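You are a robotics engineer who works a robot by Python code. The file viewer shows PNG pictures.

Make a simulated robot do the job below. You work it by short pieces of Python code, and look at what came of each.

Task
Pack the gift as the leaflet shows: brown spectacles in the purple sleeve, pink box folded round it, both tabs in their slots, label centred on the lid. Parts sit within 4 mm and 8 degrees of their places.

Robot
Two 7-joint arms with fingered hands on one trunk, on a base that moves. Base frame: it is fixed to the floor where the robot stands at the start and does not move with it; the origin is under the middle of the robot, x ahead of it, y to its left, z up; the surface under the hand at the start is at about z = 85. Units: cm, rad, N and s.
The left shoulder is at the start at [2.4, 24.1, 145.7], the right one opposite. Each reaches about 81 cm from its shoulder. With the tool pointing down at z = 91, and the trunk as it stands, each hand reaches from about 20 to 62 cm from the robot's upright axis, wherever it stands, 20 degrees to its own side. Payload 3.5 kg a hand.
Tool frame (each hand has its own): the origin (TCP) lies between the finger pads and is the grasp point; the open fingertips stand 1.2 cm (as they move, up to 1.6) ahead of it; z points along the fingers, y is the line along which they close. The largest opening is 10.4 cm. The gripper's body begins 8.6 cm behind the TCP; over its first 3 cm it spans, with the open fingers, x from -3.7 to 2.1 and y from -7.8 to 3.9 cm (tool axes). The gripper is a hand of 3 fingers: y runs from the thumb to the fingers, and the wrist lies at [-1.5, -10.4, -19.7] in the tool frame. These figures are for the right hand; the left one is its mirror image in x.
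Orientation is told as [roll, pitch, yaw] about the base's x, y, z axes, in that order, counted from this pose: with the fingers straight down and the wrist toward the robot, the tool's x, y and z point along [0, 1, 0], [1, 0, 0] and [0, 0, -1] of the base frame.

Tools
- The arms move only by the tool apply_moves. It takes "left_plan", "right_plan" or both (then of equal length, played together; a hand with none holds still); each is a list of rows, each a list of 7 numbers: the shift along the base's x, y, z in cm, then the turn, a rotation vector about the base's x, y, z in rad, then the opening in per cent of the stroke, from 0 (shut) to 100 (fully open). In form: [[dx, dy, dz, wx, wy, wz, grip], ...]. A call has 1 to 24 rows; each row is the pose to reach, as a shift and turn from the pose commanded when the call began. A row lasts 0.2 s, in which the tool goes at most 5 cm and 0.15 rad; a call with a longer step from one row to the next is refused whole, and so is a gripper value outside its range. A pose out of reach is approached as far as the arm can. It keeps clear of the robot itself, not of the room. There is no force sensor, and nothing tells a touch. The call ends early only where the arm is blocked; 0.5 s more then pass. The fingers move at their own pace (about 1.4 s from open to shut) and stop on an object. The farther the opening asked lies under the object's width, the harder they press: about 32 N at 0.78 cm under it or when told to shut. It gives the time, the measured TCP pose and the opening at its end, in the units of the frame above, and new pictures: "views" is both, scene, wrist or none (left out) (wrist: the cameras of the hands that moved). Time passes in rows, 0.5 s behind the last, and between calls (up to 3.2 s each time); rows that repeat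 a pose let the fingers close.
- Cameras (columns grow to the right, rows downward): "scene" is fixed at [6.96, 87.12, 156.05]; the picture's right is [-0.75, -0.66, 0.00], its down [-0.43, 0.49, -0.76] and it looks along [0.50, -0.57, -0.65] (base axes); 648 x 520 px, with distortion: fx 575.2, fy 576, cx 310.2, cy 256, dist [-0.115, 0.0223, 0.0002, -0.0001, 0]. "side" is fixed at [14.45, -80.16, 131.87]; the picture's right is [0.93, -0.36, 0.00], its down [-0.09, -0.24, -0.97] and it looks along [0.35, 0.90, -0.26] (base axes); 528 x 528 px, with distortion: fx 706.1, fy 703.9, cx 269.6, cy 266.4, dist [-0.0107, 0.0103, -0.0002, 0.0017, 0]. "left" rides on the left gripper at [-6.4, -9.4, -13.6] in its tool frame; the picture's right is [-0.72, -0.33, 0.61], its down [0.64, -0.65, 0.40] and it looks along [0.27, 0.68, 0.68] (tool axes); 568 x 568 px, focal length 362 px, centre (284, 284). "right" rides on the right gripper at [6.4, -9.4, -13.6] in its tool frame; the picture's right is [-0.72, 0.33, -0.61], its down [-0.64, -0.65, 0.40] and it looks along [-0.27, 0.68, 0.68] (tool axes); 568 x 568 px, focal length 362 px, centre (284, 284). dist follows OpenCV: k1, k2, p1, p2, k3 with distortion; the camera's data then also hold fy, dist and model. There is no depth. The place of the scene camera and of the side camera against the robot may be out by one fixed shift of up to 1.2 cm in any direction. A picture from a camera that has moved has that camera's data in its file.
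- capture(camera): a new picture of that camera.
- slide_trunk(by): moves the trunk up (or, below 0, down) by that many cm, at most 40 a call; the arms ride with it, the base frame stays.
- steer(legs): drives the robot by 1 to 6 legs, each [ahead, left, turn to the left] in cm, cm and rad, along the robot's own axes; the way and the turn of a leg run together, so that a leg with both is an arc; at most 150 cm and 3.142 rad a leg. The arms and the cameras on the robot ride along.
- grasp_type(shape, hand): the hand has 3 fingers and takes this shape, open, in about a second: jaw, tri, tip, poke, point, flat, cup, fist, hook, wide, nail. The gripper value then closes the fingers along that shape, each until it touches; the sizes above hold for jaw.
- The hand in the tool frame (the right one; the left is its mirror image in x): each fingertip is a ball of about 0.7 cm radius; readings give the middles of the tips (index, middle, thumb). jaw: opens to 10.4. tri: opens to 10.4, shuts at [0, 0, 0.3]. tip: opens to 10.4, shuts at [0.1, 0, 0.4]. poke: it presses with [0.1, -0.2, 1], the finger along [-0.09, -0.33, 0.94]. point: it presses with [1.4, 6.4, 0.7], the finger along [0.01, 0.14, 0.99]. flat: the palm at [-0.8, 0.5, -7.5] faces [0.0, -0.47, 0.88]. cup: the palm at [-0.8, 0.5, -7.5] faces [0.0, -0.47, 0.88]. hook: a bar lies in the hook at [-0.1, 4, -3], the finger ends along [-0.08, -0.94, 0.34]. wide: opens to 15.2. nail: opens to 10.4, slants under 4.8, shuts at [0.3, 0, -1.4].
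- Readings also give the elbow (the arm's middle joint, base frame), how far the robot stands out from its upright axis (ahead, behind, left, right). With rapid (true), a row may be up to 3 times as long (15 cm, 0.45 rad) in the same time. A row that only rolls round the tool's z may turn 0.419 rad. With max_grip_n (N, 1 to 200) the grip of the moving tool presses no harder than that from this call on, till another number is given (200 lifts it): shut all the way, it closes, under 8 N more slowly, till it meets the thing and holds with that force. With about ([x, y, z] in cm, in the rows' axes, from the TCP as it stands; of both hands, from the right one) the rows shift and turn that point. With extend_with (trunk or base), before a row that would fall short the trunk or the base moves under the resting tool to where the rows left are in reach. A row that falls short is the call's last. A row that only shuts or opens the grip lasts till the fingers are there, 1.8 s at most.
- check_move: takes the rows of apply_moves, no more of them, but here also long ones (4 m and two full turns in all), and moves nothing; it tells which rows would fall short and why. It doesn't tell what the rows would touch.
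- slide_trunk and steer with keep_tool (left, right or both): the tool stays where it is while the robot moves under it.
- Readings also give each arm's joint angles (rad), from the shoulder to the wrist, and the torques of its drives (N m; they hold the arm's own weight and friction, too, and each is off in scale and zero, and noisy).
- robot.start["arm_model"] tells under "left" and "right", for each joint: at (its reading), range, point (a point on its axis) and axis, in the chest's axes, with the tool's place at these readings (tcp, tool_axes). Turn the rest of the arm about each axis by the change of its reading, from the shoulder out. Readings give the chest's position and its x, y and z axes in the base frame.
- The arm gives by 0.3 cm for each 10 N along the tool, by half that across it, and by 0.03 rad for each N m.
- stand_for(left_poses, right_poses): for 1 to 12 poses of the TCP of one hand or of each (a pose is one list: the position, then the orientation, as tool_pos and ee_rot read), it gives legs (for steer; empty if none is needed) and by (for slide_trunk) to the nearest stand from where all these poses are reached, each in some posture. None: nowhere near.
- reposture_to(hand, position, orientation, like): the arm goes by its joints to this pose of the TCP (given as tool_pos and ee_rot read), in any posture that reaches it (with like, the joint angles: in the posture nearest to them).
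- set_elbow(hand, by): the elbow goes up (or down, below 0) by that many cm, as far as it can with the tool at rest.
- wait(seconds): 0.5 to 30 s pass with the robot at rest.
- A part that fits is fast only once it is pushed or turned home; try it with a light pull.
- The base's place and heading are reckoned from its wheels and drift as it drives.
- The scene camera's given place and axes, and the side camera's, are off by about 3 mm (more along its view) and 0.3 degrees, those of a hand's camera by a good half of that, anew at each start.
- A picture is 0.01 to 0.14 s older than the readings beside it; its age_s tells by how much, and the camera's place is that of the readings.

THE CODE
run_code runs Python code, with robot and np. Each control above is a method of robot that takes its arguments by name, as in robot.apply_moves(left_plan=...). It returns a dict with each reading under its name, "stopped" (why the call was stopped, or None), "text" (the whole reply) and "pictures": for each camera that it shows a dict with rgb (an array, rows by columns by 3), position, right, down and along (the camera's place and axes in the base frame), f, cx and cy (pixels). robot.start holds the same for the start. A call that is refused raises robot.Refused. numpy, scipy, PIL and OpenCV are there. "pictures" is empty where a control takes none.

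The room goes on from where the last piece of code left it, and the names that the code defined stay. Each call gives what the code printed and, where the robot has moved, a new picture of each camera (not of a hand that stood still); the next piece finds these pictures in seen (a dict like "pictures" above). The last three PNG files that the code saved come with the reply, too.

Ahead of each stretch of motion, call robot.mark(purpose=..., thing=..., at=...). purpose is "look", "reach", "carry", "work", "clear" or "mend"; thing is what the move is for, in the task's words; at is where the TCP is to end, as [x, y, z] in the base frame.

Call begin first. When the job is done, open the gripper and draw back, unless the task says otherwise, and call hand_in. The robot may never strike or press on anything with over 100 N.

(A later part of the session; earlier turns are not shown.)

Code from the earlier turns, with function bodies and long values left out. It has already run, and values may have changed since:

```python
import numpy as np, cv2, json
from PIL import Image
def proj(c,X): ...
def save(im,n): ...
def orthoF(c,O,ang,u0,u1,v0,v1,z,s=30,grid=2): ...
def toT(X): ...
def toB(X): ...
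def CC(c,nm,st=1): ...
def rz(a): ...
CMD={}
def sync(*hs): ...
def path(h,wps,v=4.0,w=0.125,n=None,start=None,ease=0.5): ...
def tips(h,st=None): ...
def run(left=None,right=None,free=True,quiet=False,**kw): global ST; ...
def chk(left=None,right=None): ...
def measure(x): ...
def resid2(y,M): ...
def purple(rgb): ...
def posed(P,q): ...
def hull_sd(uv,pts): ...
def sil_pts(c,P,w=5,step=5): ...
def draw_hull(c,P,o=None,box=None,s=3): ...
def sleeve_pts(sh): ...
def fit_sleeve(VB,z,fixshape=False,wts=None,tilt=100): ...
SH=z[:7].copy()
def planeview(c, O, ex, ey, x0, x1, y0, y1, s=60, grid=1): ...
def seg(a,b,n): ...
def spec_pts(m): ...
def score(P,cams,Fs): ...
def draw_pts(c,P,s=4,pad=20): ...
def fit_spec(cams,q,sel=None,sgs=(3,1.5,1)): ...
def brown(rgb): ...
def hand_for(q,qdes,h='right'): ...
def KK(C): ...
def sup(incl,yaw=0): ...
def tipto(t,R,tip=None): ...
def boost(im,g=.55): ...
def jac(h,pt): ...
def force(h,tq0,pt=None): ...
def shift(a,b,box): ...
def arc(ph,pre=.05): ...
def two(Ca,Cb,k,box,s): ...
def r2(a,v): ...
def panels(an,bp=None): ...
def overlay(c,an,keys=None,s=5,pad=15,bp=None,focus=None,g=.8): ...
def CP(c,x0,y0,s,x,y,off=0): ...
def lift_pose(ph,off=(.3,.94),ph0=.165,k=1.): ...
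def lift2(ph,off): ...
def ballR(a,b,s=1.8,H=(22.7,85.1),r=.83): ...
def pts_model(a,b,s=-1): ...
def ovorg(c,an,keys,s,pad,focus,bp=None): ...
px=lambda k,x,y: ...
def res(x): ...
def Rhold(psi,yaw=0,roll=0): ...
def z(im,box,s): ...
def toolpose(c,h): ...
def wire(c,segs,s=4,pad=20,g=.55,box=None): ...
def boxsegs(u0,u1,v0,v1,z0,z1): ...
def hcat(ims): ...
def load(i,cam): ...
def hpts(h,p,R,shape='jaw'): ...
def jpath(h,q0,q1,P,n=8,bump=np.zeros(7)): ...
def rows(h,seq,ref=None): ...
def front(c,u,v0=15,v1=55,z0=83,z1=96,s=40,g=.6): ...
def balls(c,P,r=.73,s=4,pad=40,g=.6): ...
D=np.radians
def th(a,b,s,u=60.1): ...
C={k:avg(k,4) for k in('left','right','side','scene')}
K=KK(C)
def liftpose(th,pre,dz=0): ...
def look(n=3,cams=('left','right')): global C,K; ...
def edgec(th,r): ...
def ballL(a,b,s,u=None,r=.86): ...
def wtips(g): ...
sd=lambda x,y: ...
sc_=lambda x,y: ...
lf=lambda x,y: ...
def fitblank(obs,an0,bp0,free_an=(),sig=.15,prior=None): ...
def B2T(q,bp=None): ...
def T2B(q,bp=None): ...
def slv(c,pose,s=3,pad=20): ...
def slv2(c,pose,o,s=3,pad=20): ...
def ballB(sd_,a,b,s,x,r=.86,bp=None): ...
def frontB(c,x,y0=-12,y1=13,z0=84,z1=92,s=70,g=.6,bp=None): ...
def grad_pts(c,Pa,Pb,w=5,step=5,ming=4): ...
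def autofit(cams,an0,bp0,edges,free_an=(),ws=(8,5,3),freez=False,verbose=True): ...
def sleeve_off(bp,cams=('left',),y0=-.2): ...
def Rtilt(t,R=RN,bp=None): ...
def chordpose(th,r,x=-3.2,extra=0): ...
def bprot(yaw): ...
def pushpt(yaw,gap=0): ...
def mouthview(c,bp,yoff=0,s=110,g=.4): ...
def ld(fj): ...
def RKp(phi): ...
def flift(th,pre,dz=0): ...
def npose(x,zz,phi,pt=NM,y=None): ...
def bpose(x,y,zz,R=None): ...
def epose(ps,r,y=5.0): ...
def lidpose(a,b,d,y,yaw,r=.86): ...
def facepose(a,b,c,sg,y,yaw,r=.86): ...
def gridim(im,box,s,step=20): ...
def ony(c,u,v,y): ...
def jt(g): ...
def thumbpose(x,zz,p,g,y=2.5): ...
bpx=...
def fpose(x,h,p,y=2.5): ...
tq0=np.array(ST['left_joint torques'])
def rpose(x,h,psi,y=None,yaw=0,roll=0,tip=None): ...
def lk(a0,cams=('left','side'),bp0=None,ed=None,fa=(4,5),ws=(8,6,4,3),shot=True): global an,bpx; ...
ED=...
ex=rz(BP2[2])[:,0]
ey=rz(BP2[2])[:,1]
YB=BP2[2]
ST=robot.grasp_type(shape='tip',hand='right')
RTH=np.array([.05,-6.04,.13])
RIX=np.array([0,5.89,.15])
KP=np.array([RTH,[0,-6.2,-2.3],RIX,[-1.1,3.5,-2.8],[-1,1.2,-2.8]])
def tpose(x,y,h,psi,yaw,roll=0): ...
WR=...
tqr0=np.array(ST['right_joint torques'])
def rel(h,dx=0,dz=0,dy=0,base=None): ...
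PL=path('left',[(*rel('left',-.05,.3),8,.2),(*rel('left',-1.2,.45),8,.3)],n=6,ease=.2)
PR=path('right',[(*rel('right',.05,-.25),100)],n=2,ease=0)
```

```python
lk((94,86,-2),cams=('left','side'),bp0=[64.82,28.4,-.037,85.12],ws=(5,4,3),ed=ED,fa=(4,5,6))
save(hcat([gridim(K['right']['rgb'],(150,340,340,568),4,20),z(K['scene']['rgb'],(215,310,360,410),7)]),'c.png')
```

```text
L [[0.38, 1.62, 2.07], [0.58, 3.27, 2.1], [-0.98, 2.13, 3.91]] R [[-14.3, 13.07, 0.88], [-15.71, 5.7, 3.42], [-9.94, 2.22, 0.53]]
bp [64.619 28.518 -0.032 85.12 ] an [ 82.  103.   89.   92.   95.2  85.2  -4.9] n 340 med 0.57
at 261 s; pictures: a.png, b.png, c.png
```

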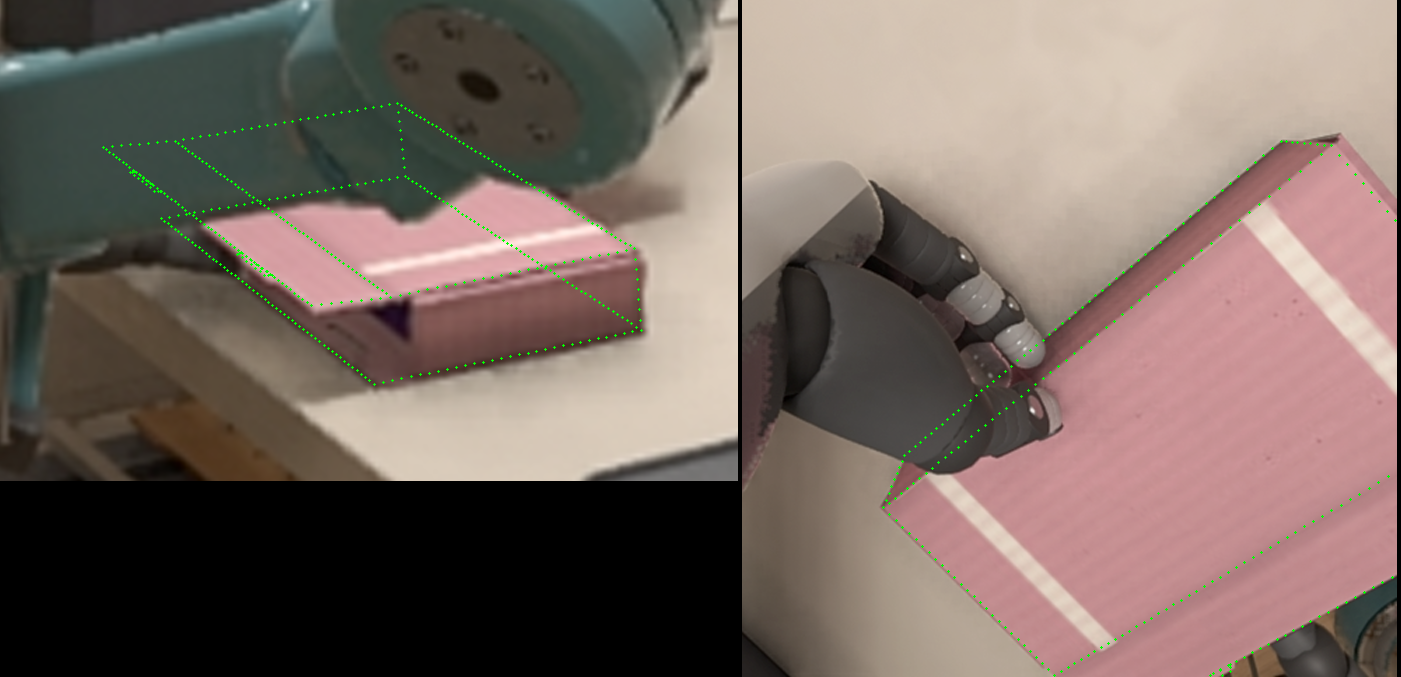

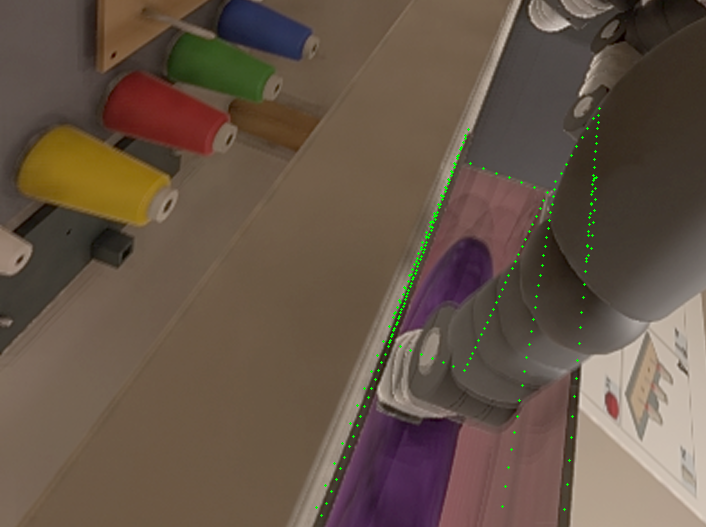

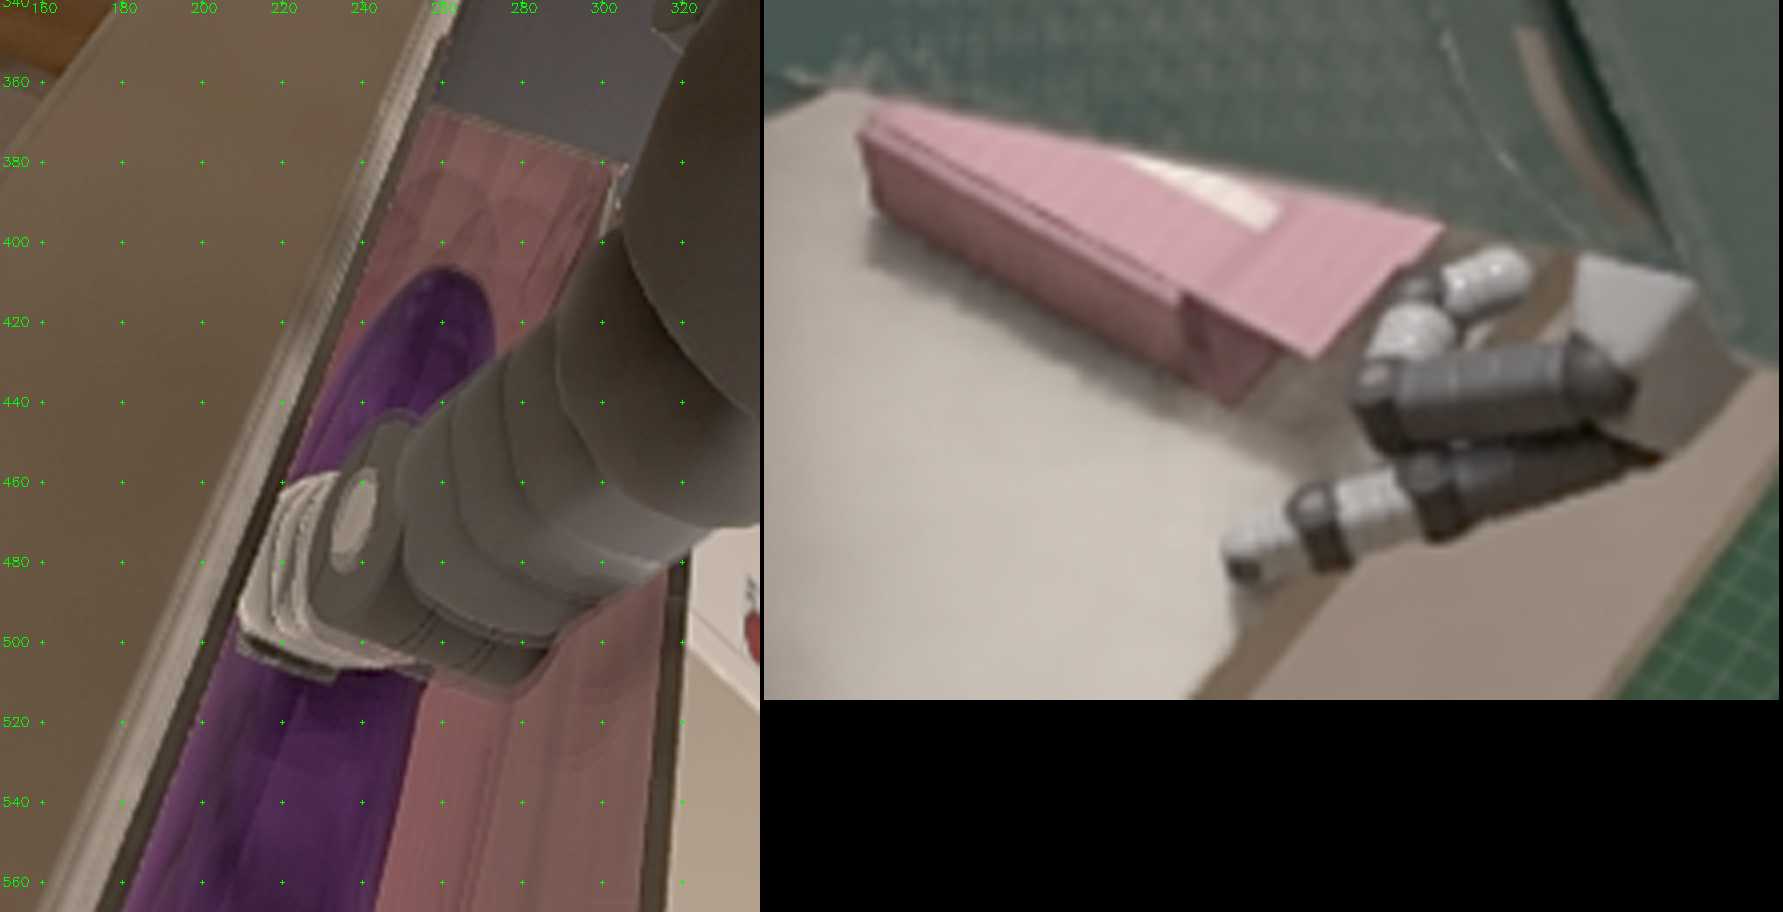

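```python
BP2=[64.65,28.48,-0.034,85.12]; ex=rz(BP2[2])[:,0]; ey=rz(BP2[2])[:,1]; YB=BP2[2]
RM=np.array([.02,-.07,.14])
def mpose(x,h,psi,y=0,yaw=0,roll=0): return rpose(x,h,psi,y=y,yaw=D(yaw),roll=D(roll),tip=RM)
print((T2B(CMD['right'][0]+CMD['right'][1]@RTH)-[0,0,85.1]).round(2))
WR=[(*tpose(-10.1,2,.6,26,21,5),100,.5),(*tpose(-11.3,1.9,1.15,27,21,5),100,.9),(*tpose(-13.9,.5,1.6,39,21,5),100,1.4),(*tpose(-14.1,-2.5,4.2,47,13,3),100,1.8),(*mpose(-12.5,5.0,50),100,1.8),(*mpose(-12.35,4.45,50),100,.6)]
PR=path('right',WR,ease=.25); print(len(PR)); chk(right=PR)
for p_,R_,g in PR: print((T2B(p_+KP[:4]@R_.T)-[0,0,85.1]).round(1).tolist(),(p_+R_@[-1.5,-10.4,-19.7]).round(1))
```

```text
[-9.7   2.04 -0.2 ]
12
every row is in reach
right fingertips at the last pose, as now bent (base frame): [[46.7, 42.4, 89.5], [45.0, 35.9, 93.8], [48.4, 31.1, 89.9]]
[[-9.8, 2.0, 0.2], [-11.7, 1.0, 1.3], [-14.0, 13.1, 1.2], [-15.1, 10.0, 3.3]] [40.4 20.3 94.9]
[[-10.1, 2.0, 0.5], [-12.0, 1.0, 1.6], [-14.3, 13.1, 1.6], [-15.4, 9.9, 3.7]] [40.2 20.3 95.3]
[[-10.6, 2.0, 0.9], [-12.5, 0.9, 2.0], [-14.8, 13.1, 2.0], [-15.9, 9.9, 4.1]] [39.7 20.3 95.8]
[[-11.6, 1.9, 1.2], [-13.4, 0.8, 2.4], [-15.8, 13.0, 2.3], [-16.8, 9.8, 4.4]] [39.1 20.3 96.6]
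[[-13.1, 1.3, 1.4], [-14.8, 0.3, 2.7], [-17.3, 12.4, 2.4], [-18.1, 9.3, 4.8]] [38.6 20.  98.3]
[[-13.9, 0.5, 1.6], [-15.5, -0.5, 3.2], [-18.1, 11.6, 2.7], [-18.7, 8.6, 5.2]] [ 38.9  19.5 100. ]
[[-14.1, -0.9, 2.9], [-15.7, -1.6, 4.5], [-17.5, 10.5, 3.8], [-18.1, 7.6, 6.4]] [ 38.9  19.4 102.3]
[[-14.1, -2.4, 4.2], [-15.6, -3.0, 5.9], [-16.8, 9.2, 4.8], [-17.4, 6.5, 7.6]] [ 39.3  19.  104.5]
[[-13.6, -4.0, 4.6], [-15.2, -4.5, 6.4], [-15.3, 7.8, 5.0], [-16.1, 5.2, 7.8]] [ 39.4  18.7 105.3]
[[-12.7, -5.5, 4.8], [-14.3, -5.8, 6.7], [-13.5, 6.4, 5.1], [-14.4, 3.9, 8.0]] [ 40.1  18.4 105.9]
[[-12.5, -6.0, 5.0], [-14.0, -6.1, 6.9], [-12.4, 6.0, 5.0], [-13.5, 3.6, 8.0]] [ 40.3  19.  106.3]
[[-12.4, -6.0, 4.4], [-13.9, -6.1, 6.3], [-12.3, 6.0, 4.5], [-13.4, 3.6, 7.4]] [ 40.4  19.  105.7]
at 263 s; pictures: scene, side
```

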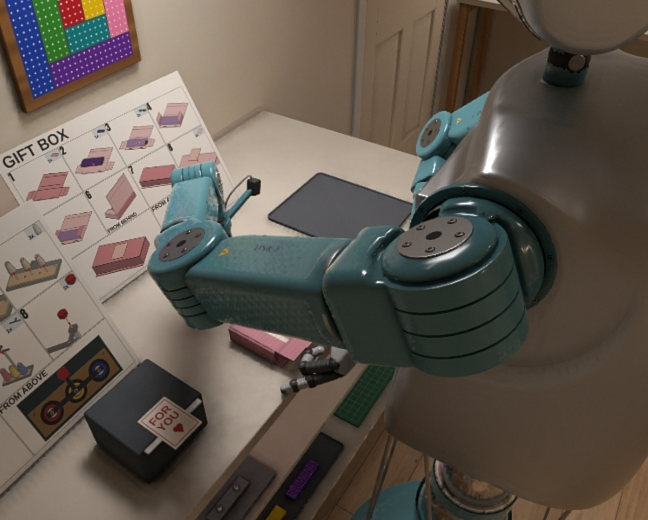

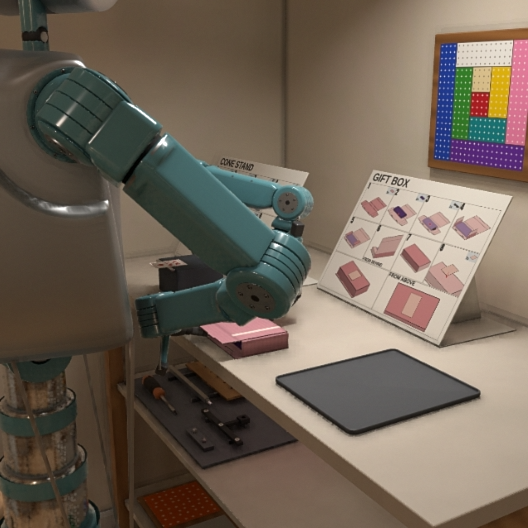

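```python
WR=[(*tpose(-10.15,2,.55,26,21,5),100,.5),(*tpose(-11.3,1.9,1.0,26,21,5),100,.9),(*tpose(-12.8,1.2,1.05,31,21,5),100,1.4),(*tpose(-14.05,.3,1.6,40,21,5),100,1.4),(*tpose(-14.2,-2.5,4.2,47,13,3),100,1.8),(*mpose(-12.5,5.0,50),100,1.8),(*mpose(-12.35,4.5,50),100,.6)]
PR=path('right',WR,ease=.25); print(len(PR)); chk(right=PR)
PL=path('left',[(*rel('left',.15,-.15),8)],n=2,ease=0)
hold=(CMD['right'][0],CMD['right'][1],100)
robot.mark(purpose='reach',thing='front panel of the pink box',at=toB(WR[-1][0]).tolist())
run(left=PL,right=[hold]+PR,free=False)
lk((94,86,-3),cams=('left','side','right'),ws=(6,4,3),ed=ED,fa=(4,5,6))
print('F',force('left',tq0,tips('left').mean(0))@rz(YB)); tqr0=np.array(ST['right_joint torques'])
```

```text
12
right hand would fall short: row 9 (row 9: the arm would meet the robot's body; short by 1.7 cm and 0.087 rad; another posture of the arm reaches the last pose; with extend_with the robot looks for a place from which the rows are in reach)
right fingertips at the last pose, as now bent (base frame): [[46.7, 42.4, 89.5], [45.0, 35.9, 93.9], [48.4, 31.1, 89.9]]
left tcp [65.01 30.78 88.05] rpy [-0.01   0.877 -0.043] err [ 0.45 -0.15  0.57] [-0.006  0.005 -0.003] w 0.65 jaw
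   tips [[65.31, 30.17, 86.94], [65.41, 31.85, 87.03], [63.86, 30.8, 88.8]] tool [[-0.59, 1.06, 0.46], [1.09, 1.01, 0.37], [-0.03, -1.31, 0.4]]
   q [1.203, 0.03, -1.438, 0.902, 1.325, -1.538, 0.833] tq [5.58, 0.05, -0.65, 0.41, -1.42, 1.39, 0.11] elbow [ 54.  51. 115.]
right tcp [49.03 32.94 89.53] rpy [-0.766 -0.059  1.787] err [-3.2   3.97 -0.19] [ 0.065 -0.062  0.248] w 9.91 tip
   tips [[47.89, 38.63, 89.76], [46.67, 31.77, 93.54], [50.41, 27.09, 89.0]] tool [[0.0, 5.8, 0.15], [-0.96, -0.4, -4.69], [0.06, -6.03, 0.19]]
   q [1.066, 0.461, -2.086, 2.26, -0.326, -0.962, 0.401] tq [8.61, -0.14, 4.48, 4.21, -0.47, 0.27, 0.13] elbow [ 49.  -6. 111.]
t 267.5 chest [ 24.8  29.6 127.8] stopped None
L [[0.6, 1.71, 1.84], [0.64, 3.39, 1.93], [-0.86, 2.29, 3.7]] R [[-17.09, 9.57, 4.66], [-18.08, 2.68, 8.44], [-14.19, -1.87, 3.9]]
bp [64.706 28.506 -0.031 85.12 ] an [ 82.  103.   89.   92.   94.8  85.4  -4.7] n 530 med 1.09
F [ -0.845  -1.63  -24.7  ]
at 267 s; pictures: scene, right, side, a.png, b.png
```

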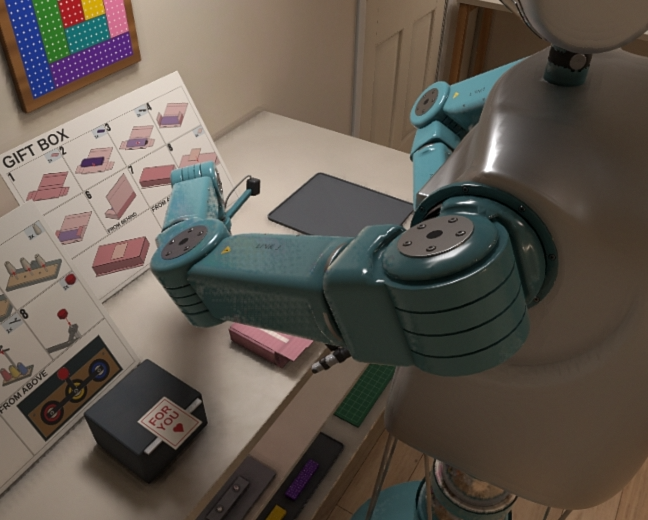

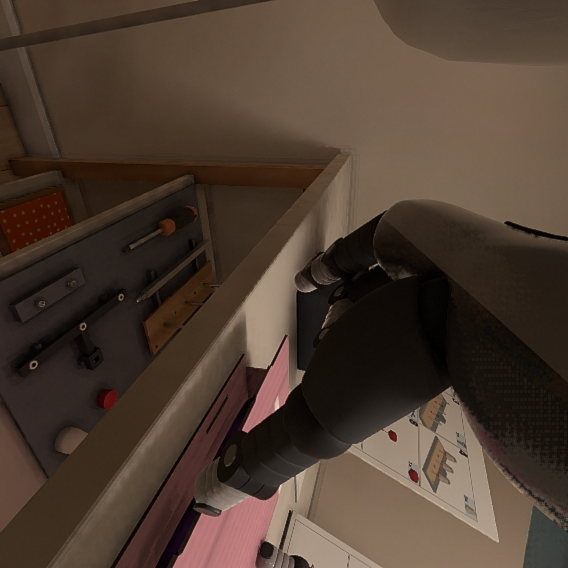

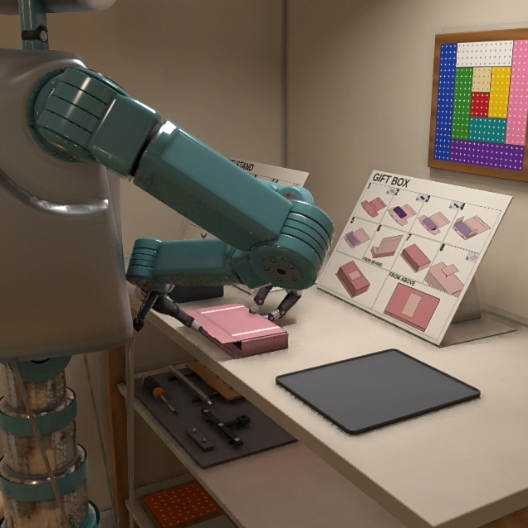

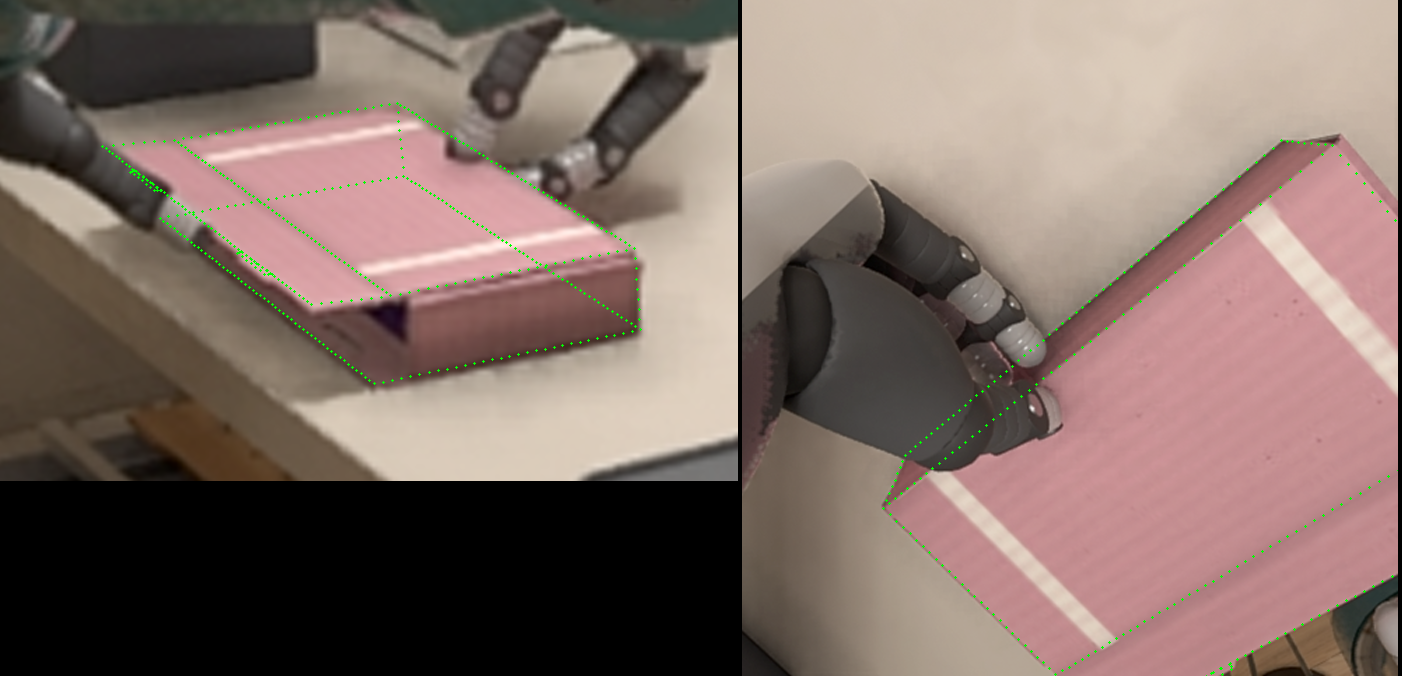

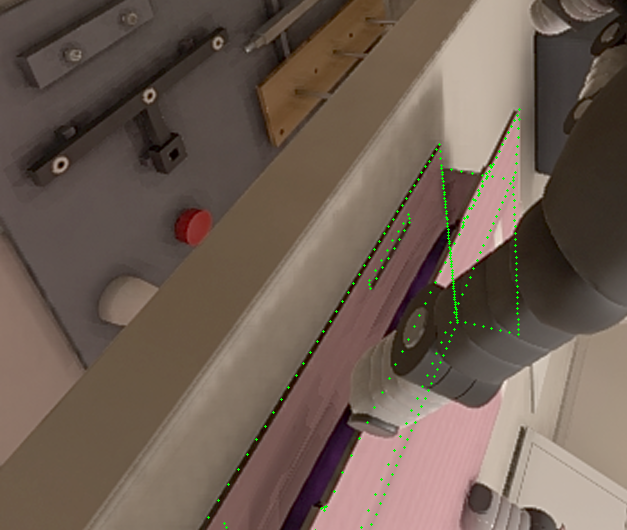

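```python
sync('right')
BP2=[64.68,28.5,-0.032,85.12]; ex=rz(BP2[2])[:,0]; ey=rz(BP2[2])[:,1]; YB=BP2[2]
YM=-1.8
WA=[(*tpose(-13.6,-4.2,4.55,46,9,2),100,1.5),(*mpose(-12.45,4.75,47,YM),100,1.5),(*mpose(-12.4,4.3,47,YM),100,.6)]
FOLD=[(-12.35,2.95,46),(-12.12,2.37,44),(-11.77,1.92,42),(-11.35,1.62,40),(-10.85,1.48,38),(-10.25,1.42,36)]
WF=[(*mpose(x,h,ps,YM),100,.45) for x,h,ps in FOLD]
PR=path('right',WA+WF,ease=.25); print(len(PR)); chk(right=PR)
for p_,R_,g in PR[::2]: print((T2B(p_+KP[[0,2,3]]@R_.T)-[0,0,85.1]).round(1).tolist(),(p_+R_@[-1.5,-10.4,-19.7]).round(1))
```

```text
16
right hand would fall short: row 1 (row 1: the arm would meet the robot's body; short by 0.5 cm and 0.017 rad; another posture of the arm reaches the last pose; with extend_with the robot looks for a place from which the rows are in reach)
right fingertips at the last pose, as now bent (base frame): [[49.1, 40.7, 86.4], [46.4, 34.2, 90.0], [50.5, 29.0, 86.4]]
[[-14.0, -3.0, 4.3], [-16.3, 8.7, 4.9], [-17.0, 6.0, 7.7]] [ 39.1  18.8 104.5]
[[-13.2, -5.5, 4.6], [-14.4, 6.3, 4.9], [-15.4, 3.8, 7.8]] [ 39.2  17.7 105. ]
[[-12.5, -7.8, 4.7], [-12.5, 4.2, 4.8], [-13.7, 1.8, 7.7]] [ 39.5  17.1 105.4]
[[-12.4, -7.8, 3.8], [-12.4, 4.2, 3.8], [-13.6, 1.8, 6.7]] [ 39.4  17.2 104.3]
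[[-12.4, -7.8, 2.9], [-12.3, 4.2, 2.9], [-13.6, 1.8, 5.8]] [ 39.3  17.2 103.4]
[[-12.0, -7.8, 2.1], [-12.0, 4.2, 2.2], [-13.4, 1.8, 5.0]] [ 38.9  17.2 101.9]
[[-11.4, -7.8, 1.6], [-11.3, 4.2, 1.6], [-12.9, 1.8, 4.4]] [ 38.7  17.2 100.6]
[[-10.6, -7.8, 1.4], [-10.6, 4.2, 1.5], [-12.3, 1.8, 4.1]] [38.8 17.2 99.7]
at 267 s; pictures: scene, side
```

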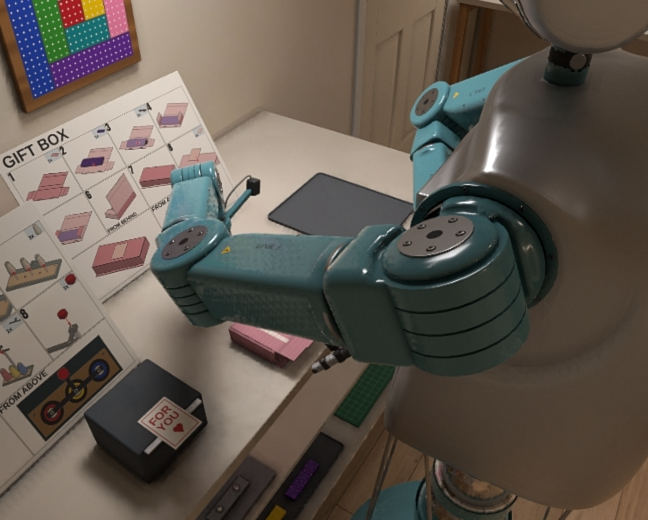

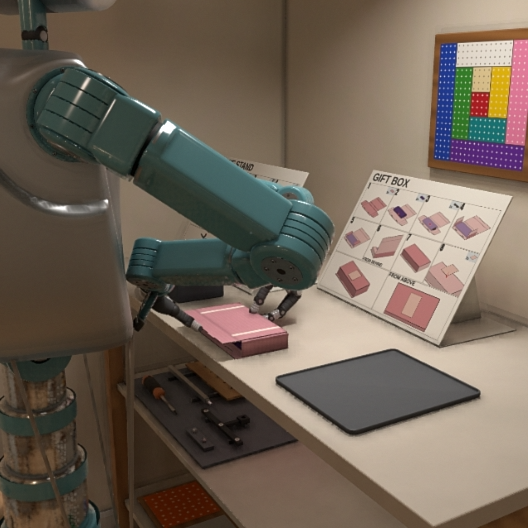

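```python
WA=[(*tpose(-13.9,-4.2,4.35,46,14,2),100,1.5),(*tpose(-12.9,-6.3,4.75,47,8,1),100,1.5),(*mpose(-12.45,4.75,47,YM),100,1.5),(*mpose(-12.4,4.3,47,YM),100,.6)]
PR=path('right',WA+WF,ease=.25); print(len(PR)); chk(right=PR)
def reach(**k):
    kw={h+'_plan':rows(h,s[:24]) for h,s in k.items()}
    t=robot.check_move(**kw)['text']; ok='every row is in reach' in t
    if not ok: print(t)
    return ok
```

```text
16
every row is in reach
right fingertips at the last pose, as now bent (base frame): [[49.1, 40.7, 86.4], [46.4, 34.2, 90.0], [50.5, 29.0, 86.4]]
at 267 s; pictures: scene, side
```

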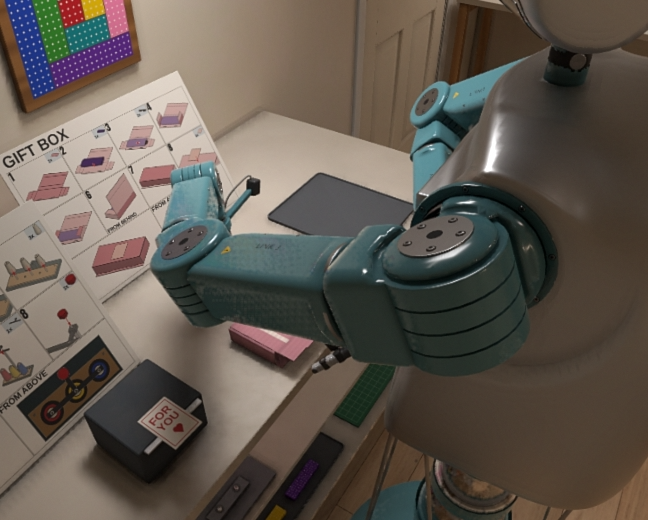

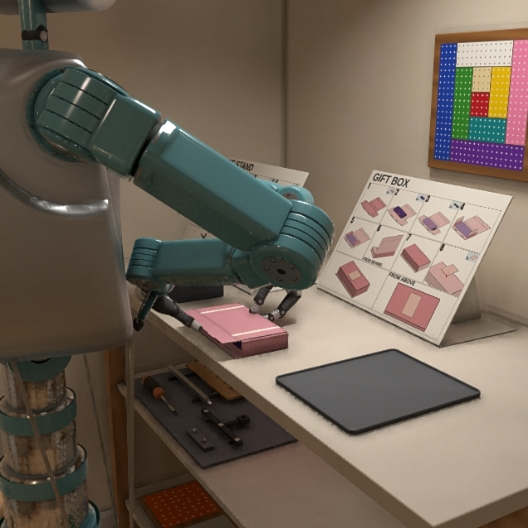

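```python
PR=path('right',WA,ease=.3)
if reach(right=PR):
    robot.mark(purpose='reach',thing='front panel of the pink box',at=toB(WA[-1][0]).tolist())
    run(right=PR,free=False)
lk((94,86,-3),cams=('left','side','right'),ws=(6,4,3),ed=ED,fa=(4,5,6))
print('F',force('left',tq0,tips('left').mean(0))@rz(YB)); tqr0=np.array(ST['right_joint torques'])
c=K['right']; SP=posed(sleeve_pts(SH),np.r_[B2T([-4.81,0,bpx[3]+1.2],bpx),0,0,bpx[2]])
uv=proj(c,SP); hull=cv2.convexHull(uv.astype(np.float32))[:,0]
s=2.6; im=cv2.resize(boost(c['rgb'],.5),None,fx=s,fy=s,interpolation=cv2.INTER_CUBIC)
for a,b in zip(hull,np.roll(hull,1,0)):
    for t in np.arange(0,1,4/max(4,np.linalg.norm(a-b))): cv2.circle(im,tuple((((a+(b-a)*t)+.5)*s-.5).round().astype(int)),1,(0,255,0),-1)
save(im[int(200*s):,int(60*s):int(360*s)],'c.png')
```

```text
right tcp [52.11 27.17 89.42] rpy [-0.747 -0.002  1.538] err [-0.04 -0.   -0.1 ] [ 0.002  0.003 -0.001] w 9.91 tip
   tips [[52.41, 32.96, 89.32], [49.62, 26.84, 93.51], [52.0, 21.14, 89.23]] tool [[0.0, 5.8, 0.15], [-0.96, -0.4, -4.69], [0.06, -6.03, 0.19]]
   q [1.052, 0.567, -2.047, 2.318, -0.304, -1.138, 0.452] tq [7.88, -0.09, 4.25, 4.22, -0.5, 0.11, 0.08] elbow [ 48.  -9. 112.]
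t 269.3 chest [ 24.9  29.5 127.5] stopped None
L [[0.57, 1.53, 1.92], [0.76, 3.25, 1.87], [-0.74, 2.17, 3.77]] R [[-12.41, 4.07, 4.22], [-15.0, -2.14, 8.41], [-12.44, -7.76, 4.13]]
bp [64.606 28.446 -0.031 85.12 ] an [ 82.  103.   89.   92.   93.8  86.   -2.8] n 651 med 0.82
F [  0.545  -1.383 -25.4  ]
at 269 s; pictures: scene, right, side, a.png, b.png, c.png
```

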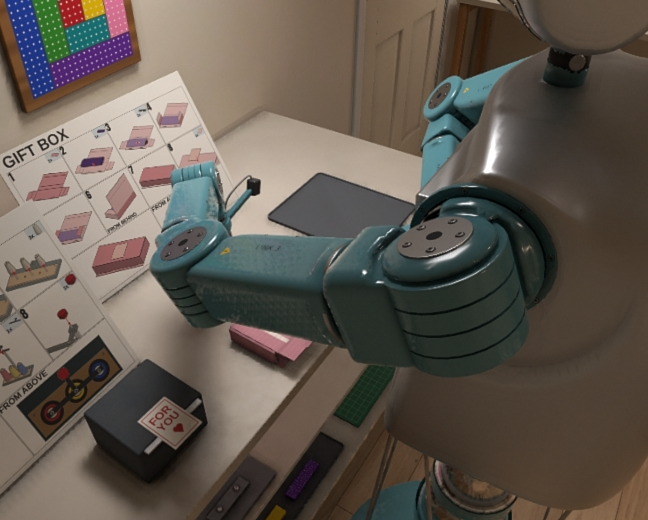

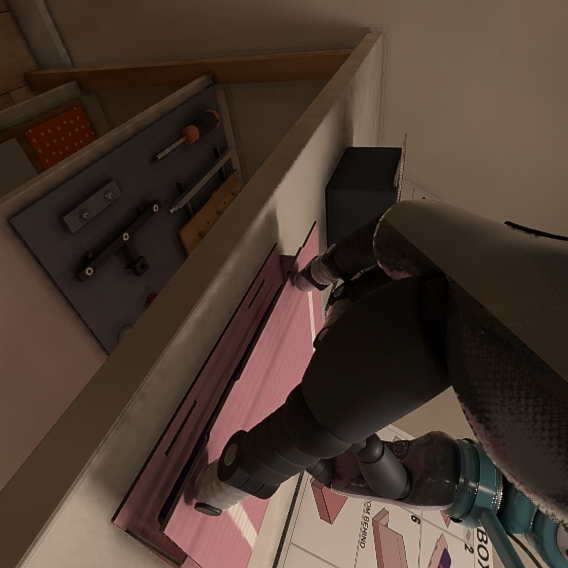

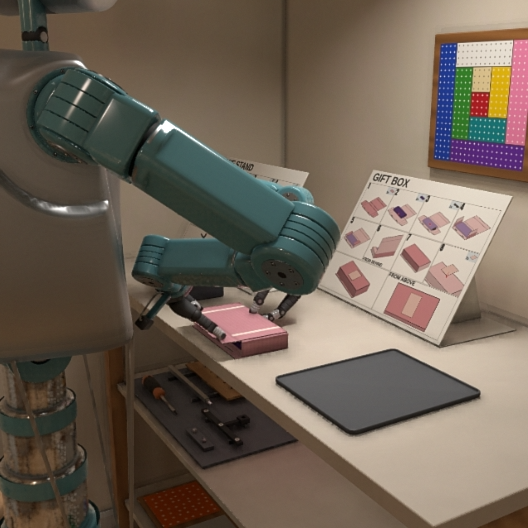

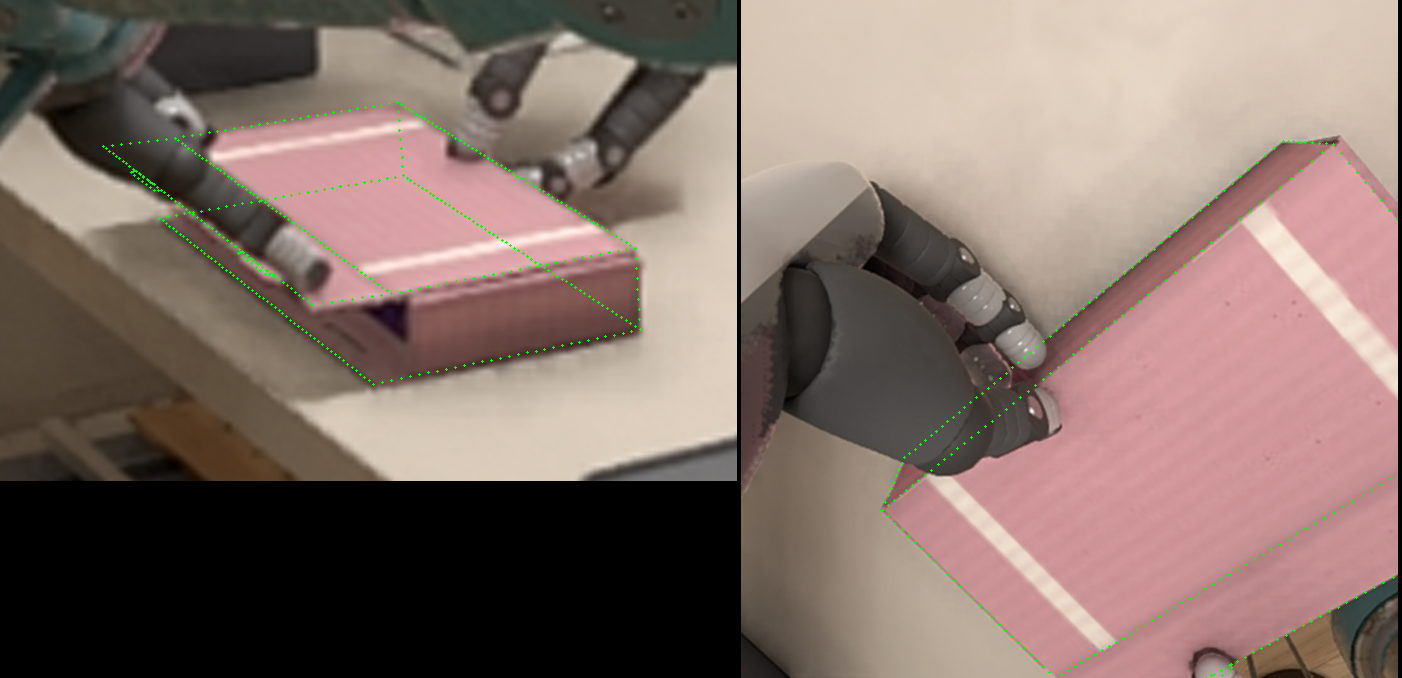

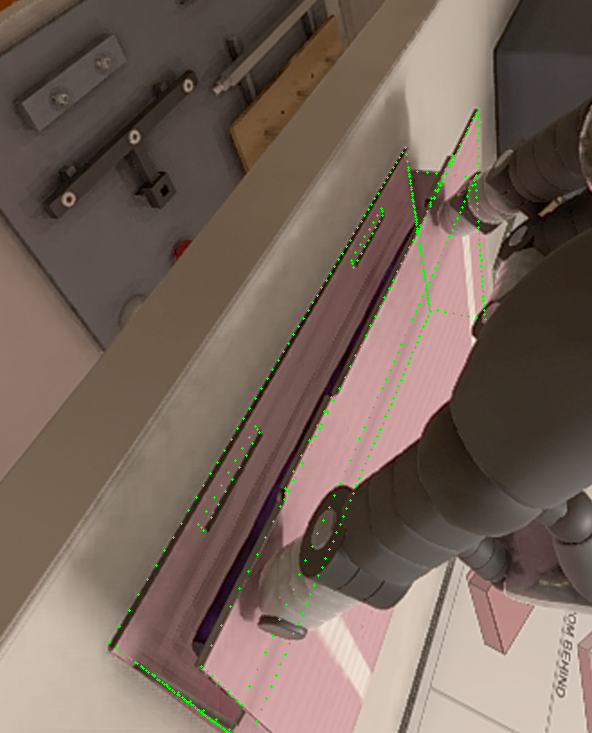

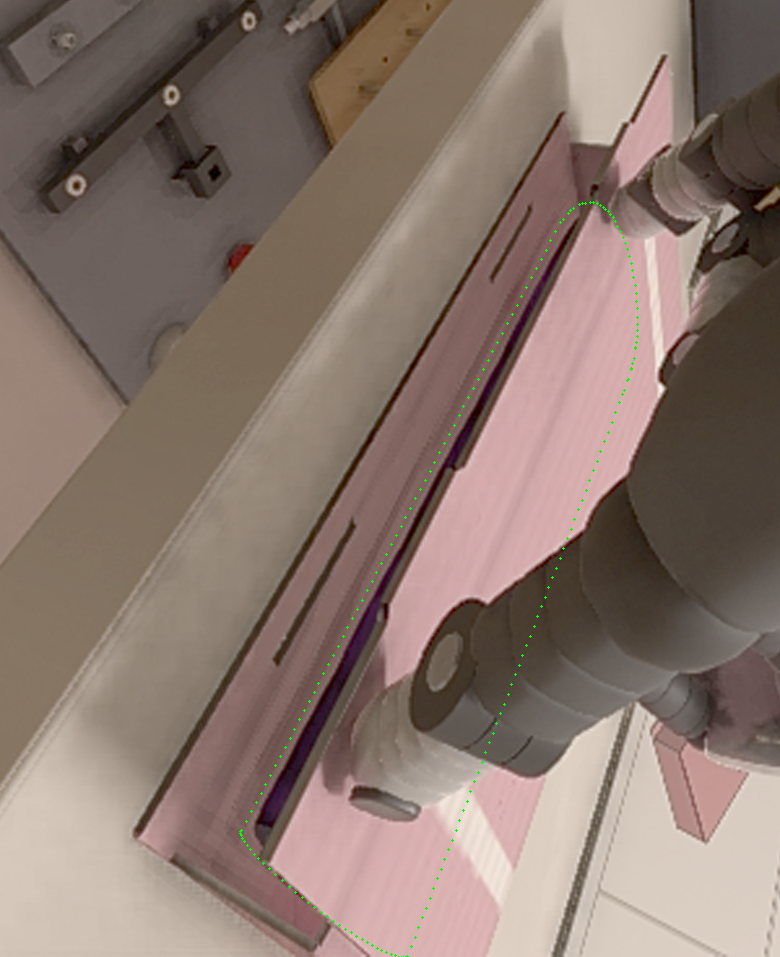

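```python
import os,glob
fs=sorted(glob.glob('/workdir/runs/start0/*'),key=os.path.getmtime); print(len(fs)); print([os.path.basename(f) for f in fs[-60:]])
print(os.getcwd()); print(SH)
```

```text
43
['now.json', 'printed.txt', 'sheet.png', 'n1.png', 'n2.png', 'n3.png', 'd1.png', 'd2.png', 'att.png', 'f2.png', 'f3.png', 'o1.png', 'f1.png', 'f4.png', 'g1.png', 'g2.png', 'g3.png', 'h1.png', 'h2.png', 'h4.png', 'h3.png', 'i1.png', 'i2.png', 'i3.png', 'j1.png', 'j2.png', 'j3.png', 'i4.png', 'k1.png', 'k2.png', 'k3.png', 'k4.png', 'k5.png', 'k6.png', 'k7.png', 'k8.png', 'l1.png', 'l2.png', 'l3.png', 'a.png', 'b.png', 'c.png', 'pics']
/workdir/runs/start0
[4.232 1.189 2.138 8.89  2.168 1.393 0.164]
at 269 s; pictures: none, as the robot has not moved
```

```python
fs=sorted(glob.glob('/workdir/runs/start0/pics/*'),key=os.path.getmtime); print(len(fs)); print([os.path.basename(f) for f in fs[-24:]])
print(sum('right' in f for f in fs))
f=[f for f in fs if 'right' in f][-1]; print(f, Image.open(f).info if f.endswith('png') else '')
```

```text
3354
['729_right.json', '061_left.png', '636_right.png', '1191_left.png', '453_scene.json', '443_side.json', '1054_side.png', '300_side.png', '084_left.png', '636_scene.png', '1083_left.png', '1410_right.png', '1060_left.json', '445_scene.png', '933_scene.png', '344_right.json', '1390_right.png', '297_side.png', '503_side.png', '719_right.png', '439_right.json', '1297_left.json', '238_right.png', '928_side.png']
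950
/workdir/runs/start0/pics/238_right.png {}
at 269 s; pictures: none, as the robot has not moved
```

```python
import json
js=sorted([(int(os.path.basename(f).split('_')[0]),f) for f in fs if f.endswith('right.json')])
print(open(js[-1][1]).read()[:600])
last=None; views=[]
for n,f in js[-150:]:
    d=json.load(open(f)); p=np.round(toT(np.array(d['position'])),1)
    if last is None or np.abs(p-last).max()>.35: views.append([n]); print(n,p)
    else: views[-1].append(n)
    last=p
print([(v[0],v[-1],len(v)) for v in views]); print({k:type(v) for k,v in C['right'].items()})
```

```text
{"position": [34.77, 23.61, 94.85], "right": [0.0689, 0.3346, 0.9398], "down": [0.8161, -0.5608, 0.1398], "along": [0.5738, 0.7574, -0.3117], "f": 362.0, "cx": 284.0, "cy": 284.0, "age_s": 0.098}
917 [44.9 13.9 90.3]
924 [44.5 19.9 88.5]
1321 [43.9 19.8 89. ]
1353 [38.  17.2 95.3]
1408 [41.8 22.7 85.4]
1463 [37.5 20.5 94.2]
1486 [37.9 18.1 94.9]
[(917, 918, 2), (924, 1315, 96), (1321, 1347, 10), (1353, 1401, 15), (1408, 1456, 15), (1463, 1479, 7), (1486, 1498, 5)]
{'position': <class 'numpy.ndarray'>, 'right': <class 'numpy.ndarray'>, 'down': <class 'numpy.ndarray'>, 'along': <class 'numpy.ndarray'>, 'f': <class 'float'>, 'cx': <class 'float'>, 'cy': <class 'float'>, 'age_s': <class 'float'>, 'rgb': <class 'numpy.ndarray'>}
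at 269 s; pictures: none, as the robot has not moved
```

```python
def loadv(ns,cam='right'):
    ims=[np.array(Image.open(f'/workdir/runs/start0/pics/{n:03d}_{cam}.png').convert('RGB')) for n in ns]
    d=json.load(open(f'/workdir/runs/start0/pics/{ns[-1]:03d}_{cam}.json'))
    c={k:(np.array(v) if isinstance(v,list) else v) for k,v in d.items()}; c['rgb']=np.mean(ims,0).round().astype(np.uint8); return CC(c,cam,1)
out=[]
for ns,bp in((views[2][-4:],[65.3,28.54,-.034,85.12]),(views[3][-4:],[65.08,28.48,-.035,85.12]),(views[6][-4:],list(bpx))):
    c=loadv(ns); c['rgb']=boost(c['rgb'],.45)
    im=orthoF(c,bp,bp[2],-11.5,-4,-11,11,85.2,s=70,grid=1)
    SP=posed(sleeve_pts(SH),np.r_[B2T([-4.81,0,bp[3]+1.2],bp),0,0,bp[2]]); o=c['position']
    Q=o+(SP-o)*((85.2-o[2])/(SP[:,2]-o[2]))[:,None]; Q=T2B(Q,bp)
    h=cv2.convexHull(np.c_[(11-Q[:,1])*70,(-4-Q[:,0])*70].astype(np.float32))[:,0]
    cv2.polylines(im,[h.round().astype(np.int32)],True,(0,255,0),1); out.append(im); print(T2B(o,bp).round(1),Q[:,0].min().round(2))
save(np.vstack(out[:2]),'a.png'); save(out[2],'b.png')
```

```text
[-21.1  -9.5  89. ] -6.89
[-26.7 -12.3  95.3] -7.56
[-26.4 -11.2  94.9] -7.54
at 269 s; pictures: a.png, b.png
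```

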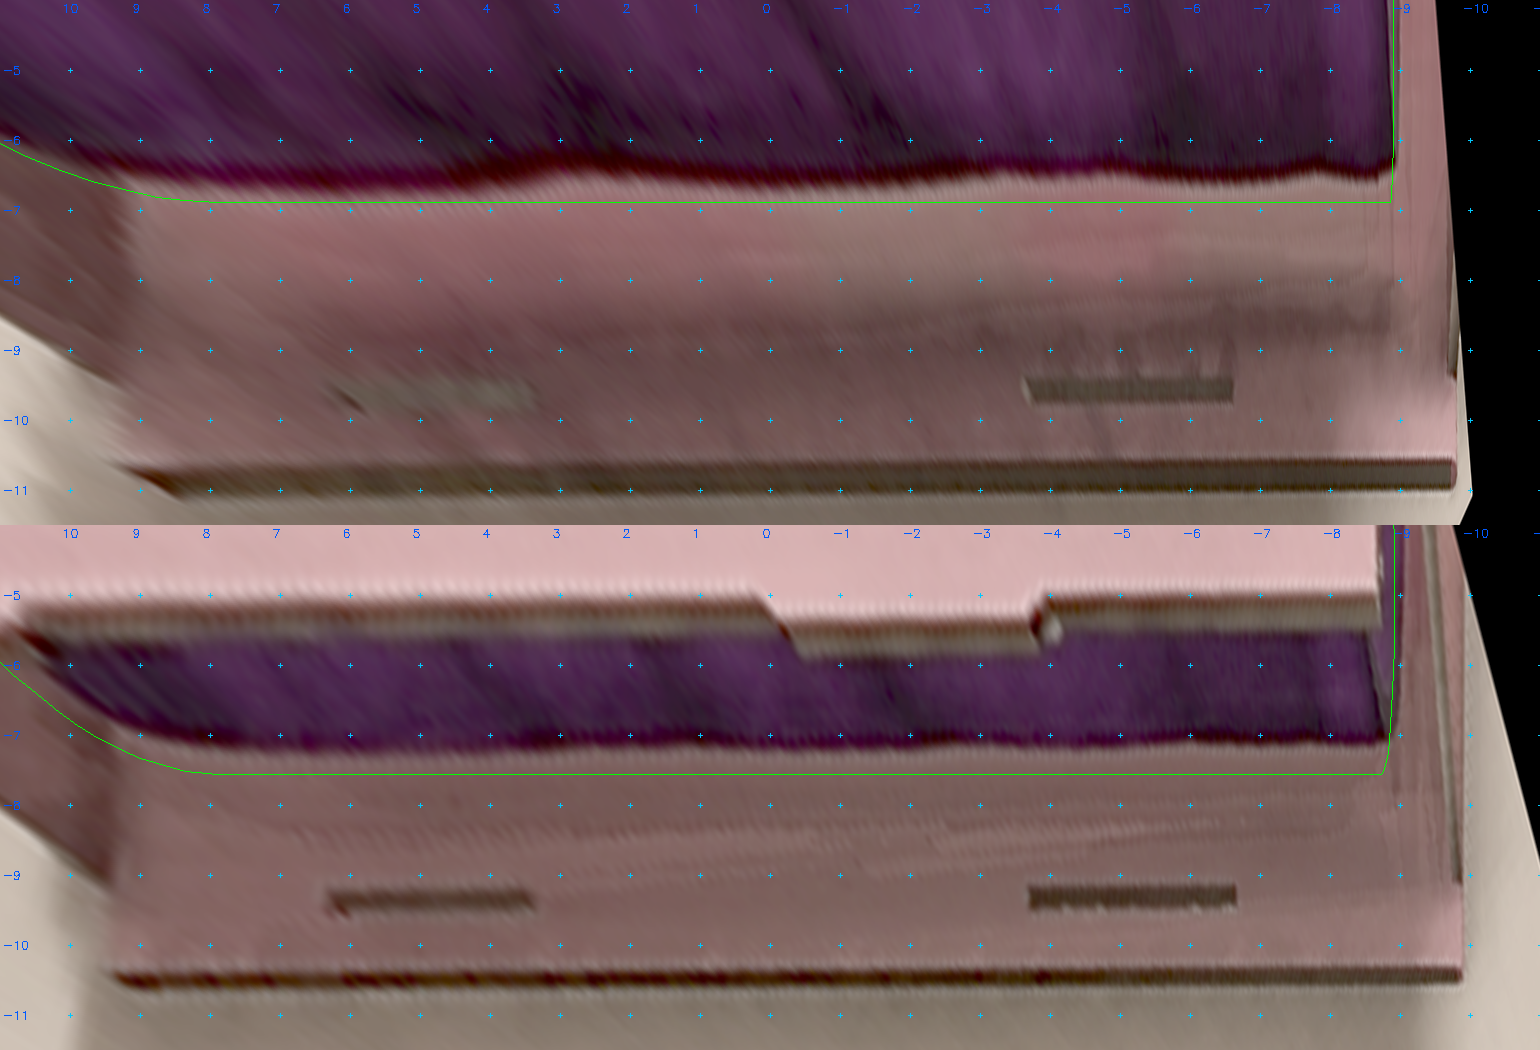

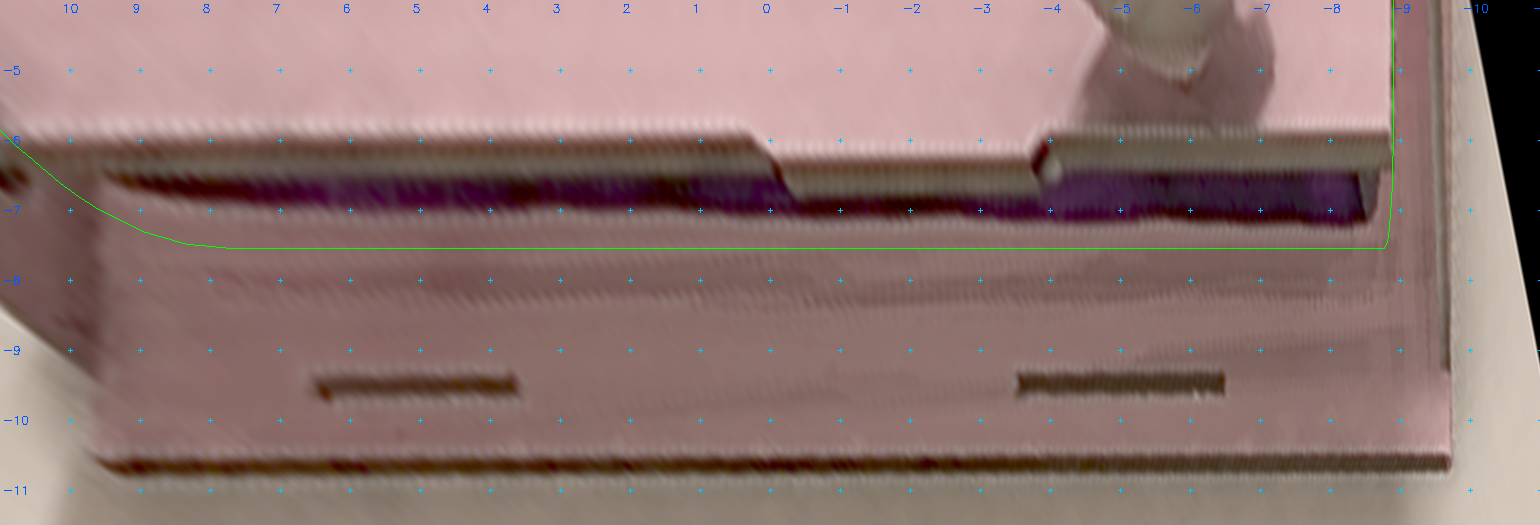

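```python
jl=sorted([(int(os.path.basename(f).split('_')[0]),f) for f in fs if f.endswith('left.json')])
last=None; vl=[]
for n,f in jl[-175:]:
    d=json.load(open(f)); p=np.round(toT(np.array(d['position'])),1)
    if last is None or np.abs(p-last).max()>.35: vl.append([n]); print(len(vl)-1,n,T2B(p).round(1))
    else: vl[-1].append(n)
    last=p
```

```text
0 942 [  4.5  -4.8 103.1]
1 981 [ 2.  -6.  97.5]
2 995 [-1.8 -6.1 94. ]
3 1042 [  3.   -5.2 107. ]
4 1057 [-17.5  -3.9 105.1]
5 1099 [  1.3  -6.4 105.5]
6 1130 [-13.   -6.2 104.7]
7 1151 [  7.2  -3.8 109. ]
8 1178 [  2.8  -4.  105.9]
9 1193 [  2.   -4.  105.3]
10 1225 [  2.9  -4.1 106.1]
11 1255 [ -0.   -4.2 107.2]
12 1270 [  7.8  -4.2 106.1]
13 1285 [  6.4  -4.1 104.6]
14 1299 [  6.4  -4.  104.2]
15 1317 [  5.9  -4.1 104.1]
16 1422 [  4.7  -4.3 104.3]
at 269 s; pictures: none, as the robot has not moved
```

```python
out=[]
def rect(c,bp,x0,x1,zz,s=65):
    c=dict(c); c['rgb']=boost(c['rgb'],.5); return orthoF(c,bp,bp[2],x0,x1,-11,11,zz,s=s,grid=1)
bpa=[65.96,28.62,-.035,85.12]
for ns,x0,x1 in((vl[3][-4:],-3,1.5),(vl[5][-4:],-3,1.5),(vl[6][-4:],-11.3,-7)):
    c=loadv(ns,'left'); out.append(np.vstack([rect(c,bpa,x0,x1,85.2),rect(c,bpa,x0,x1,86.35)]))
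for i,o in enumerate(out): save(o,'abc'[i]+'.png')
```

```text
at 269 s; pictures: a.png, b.png, c.png
```

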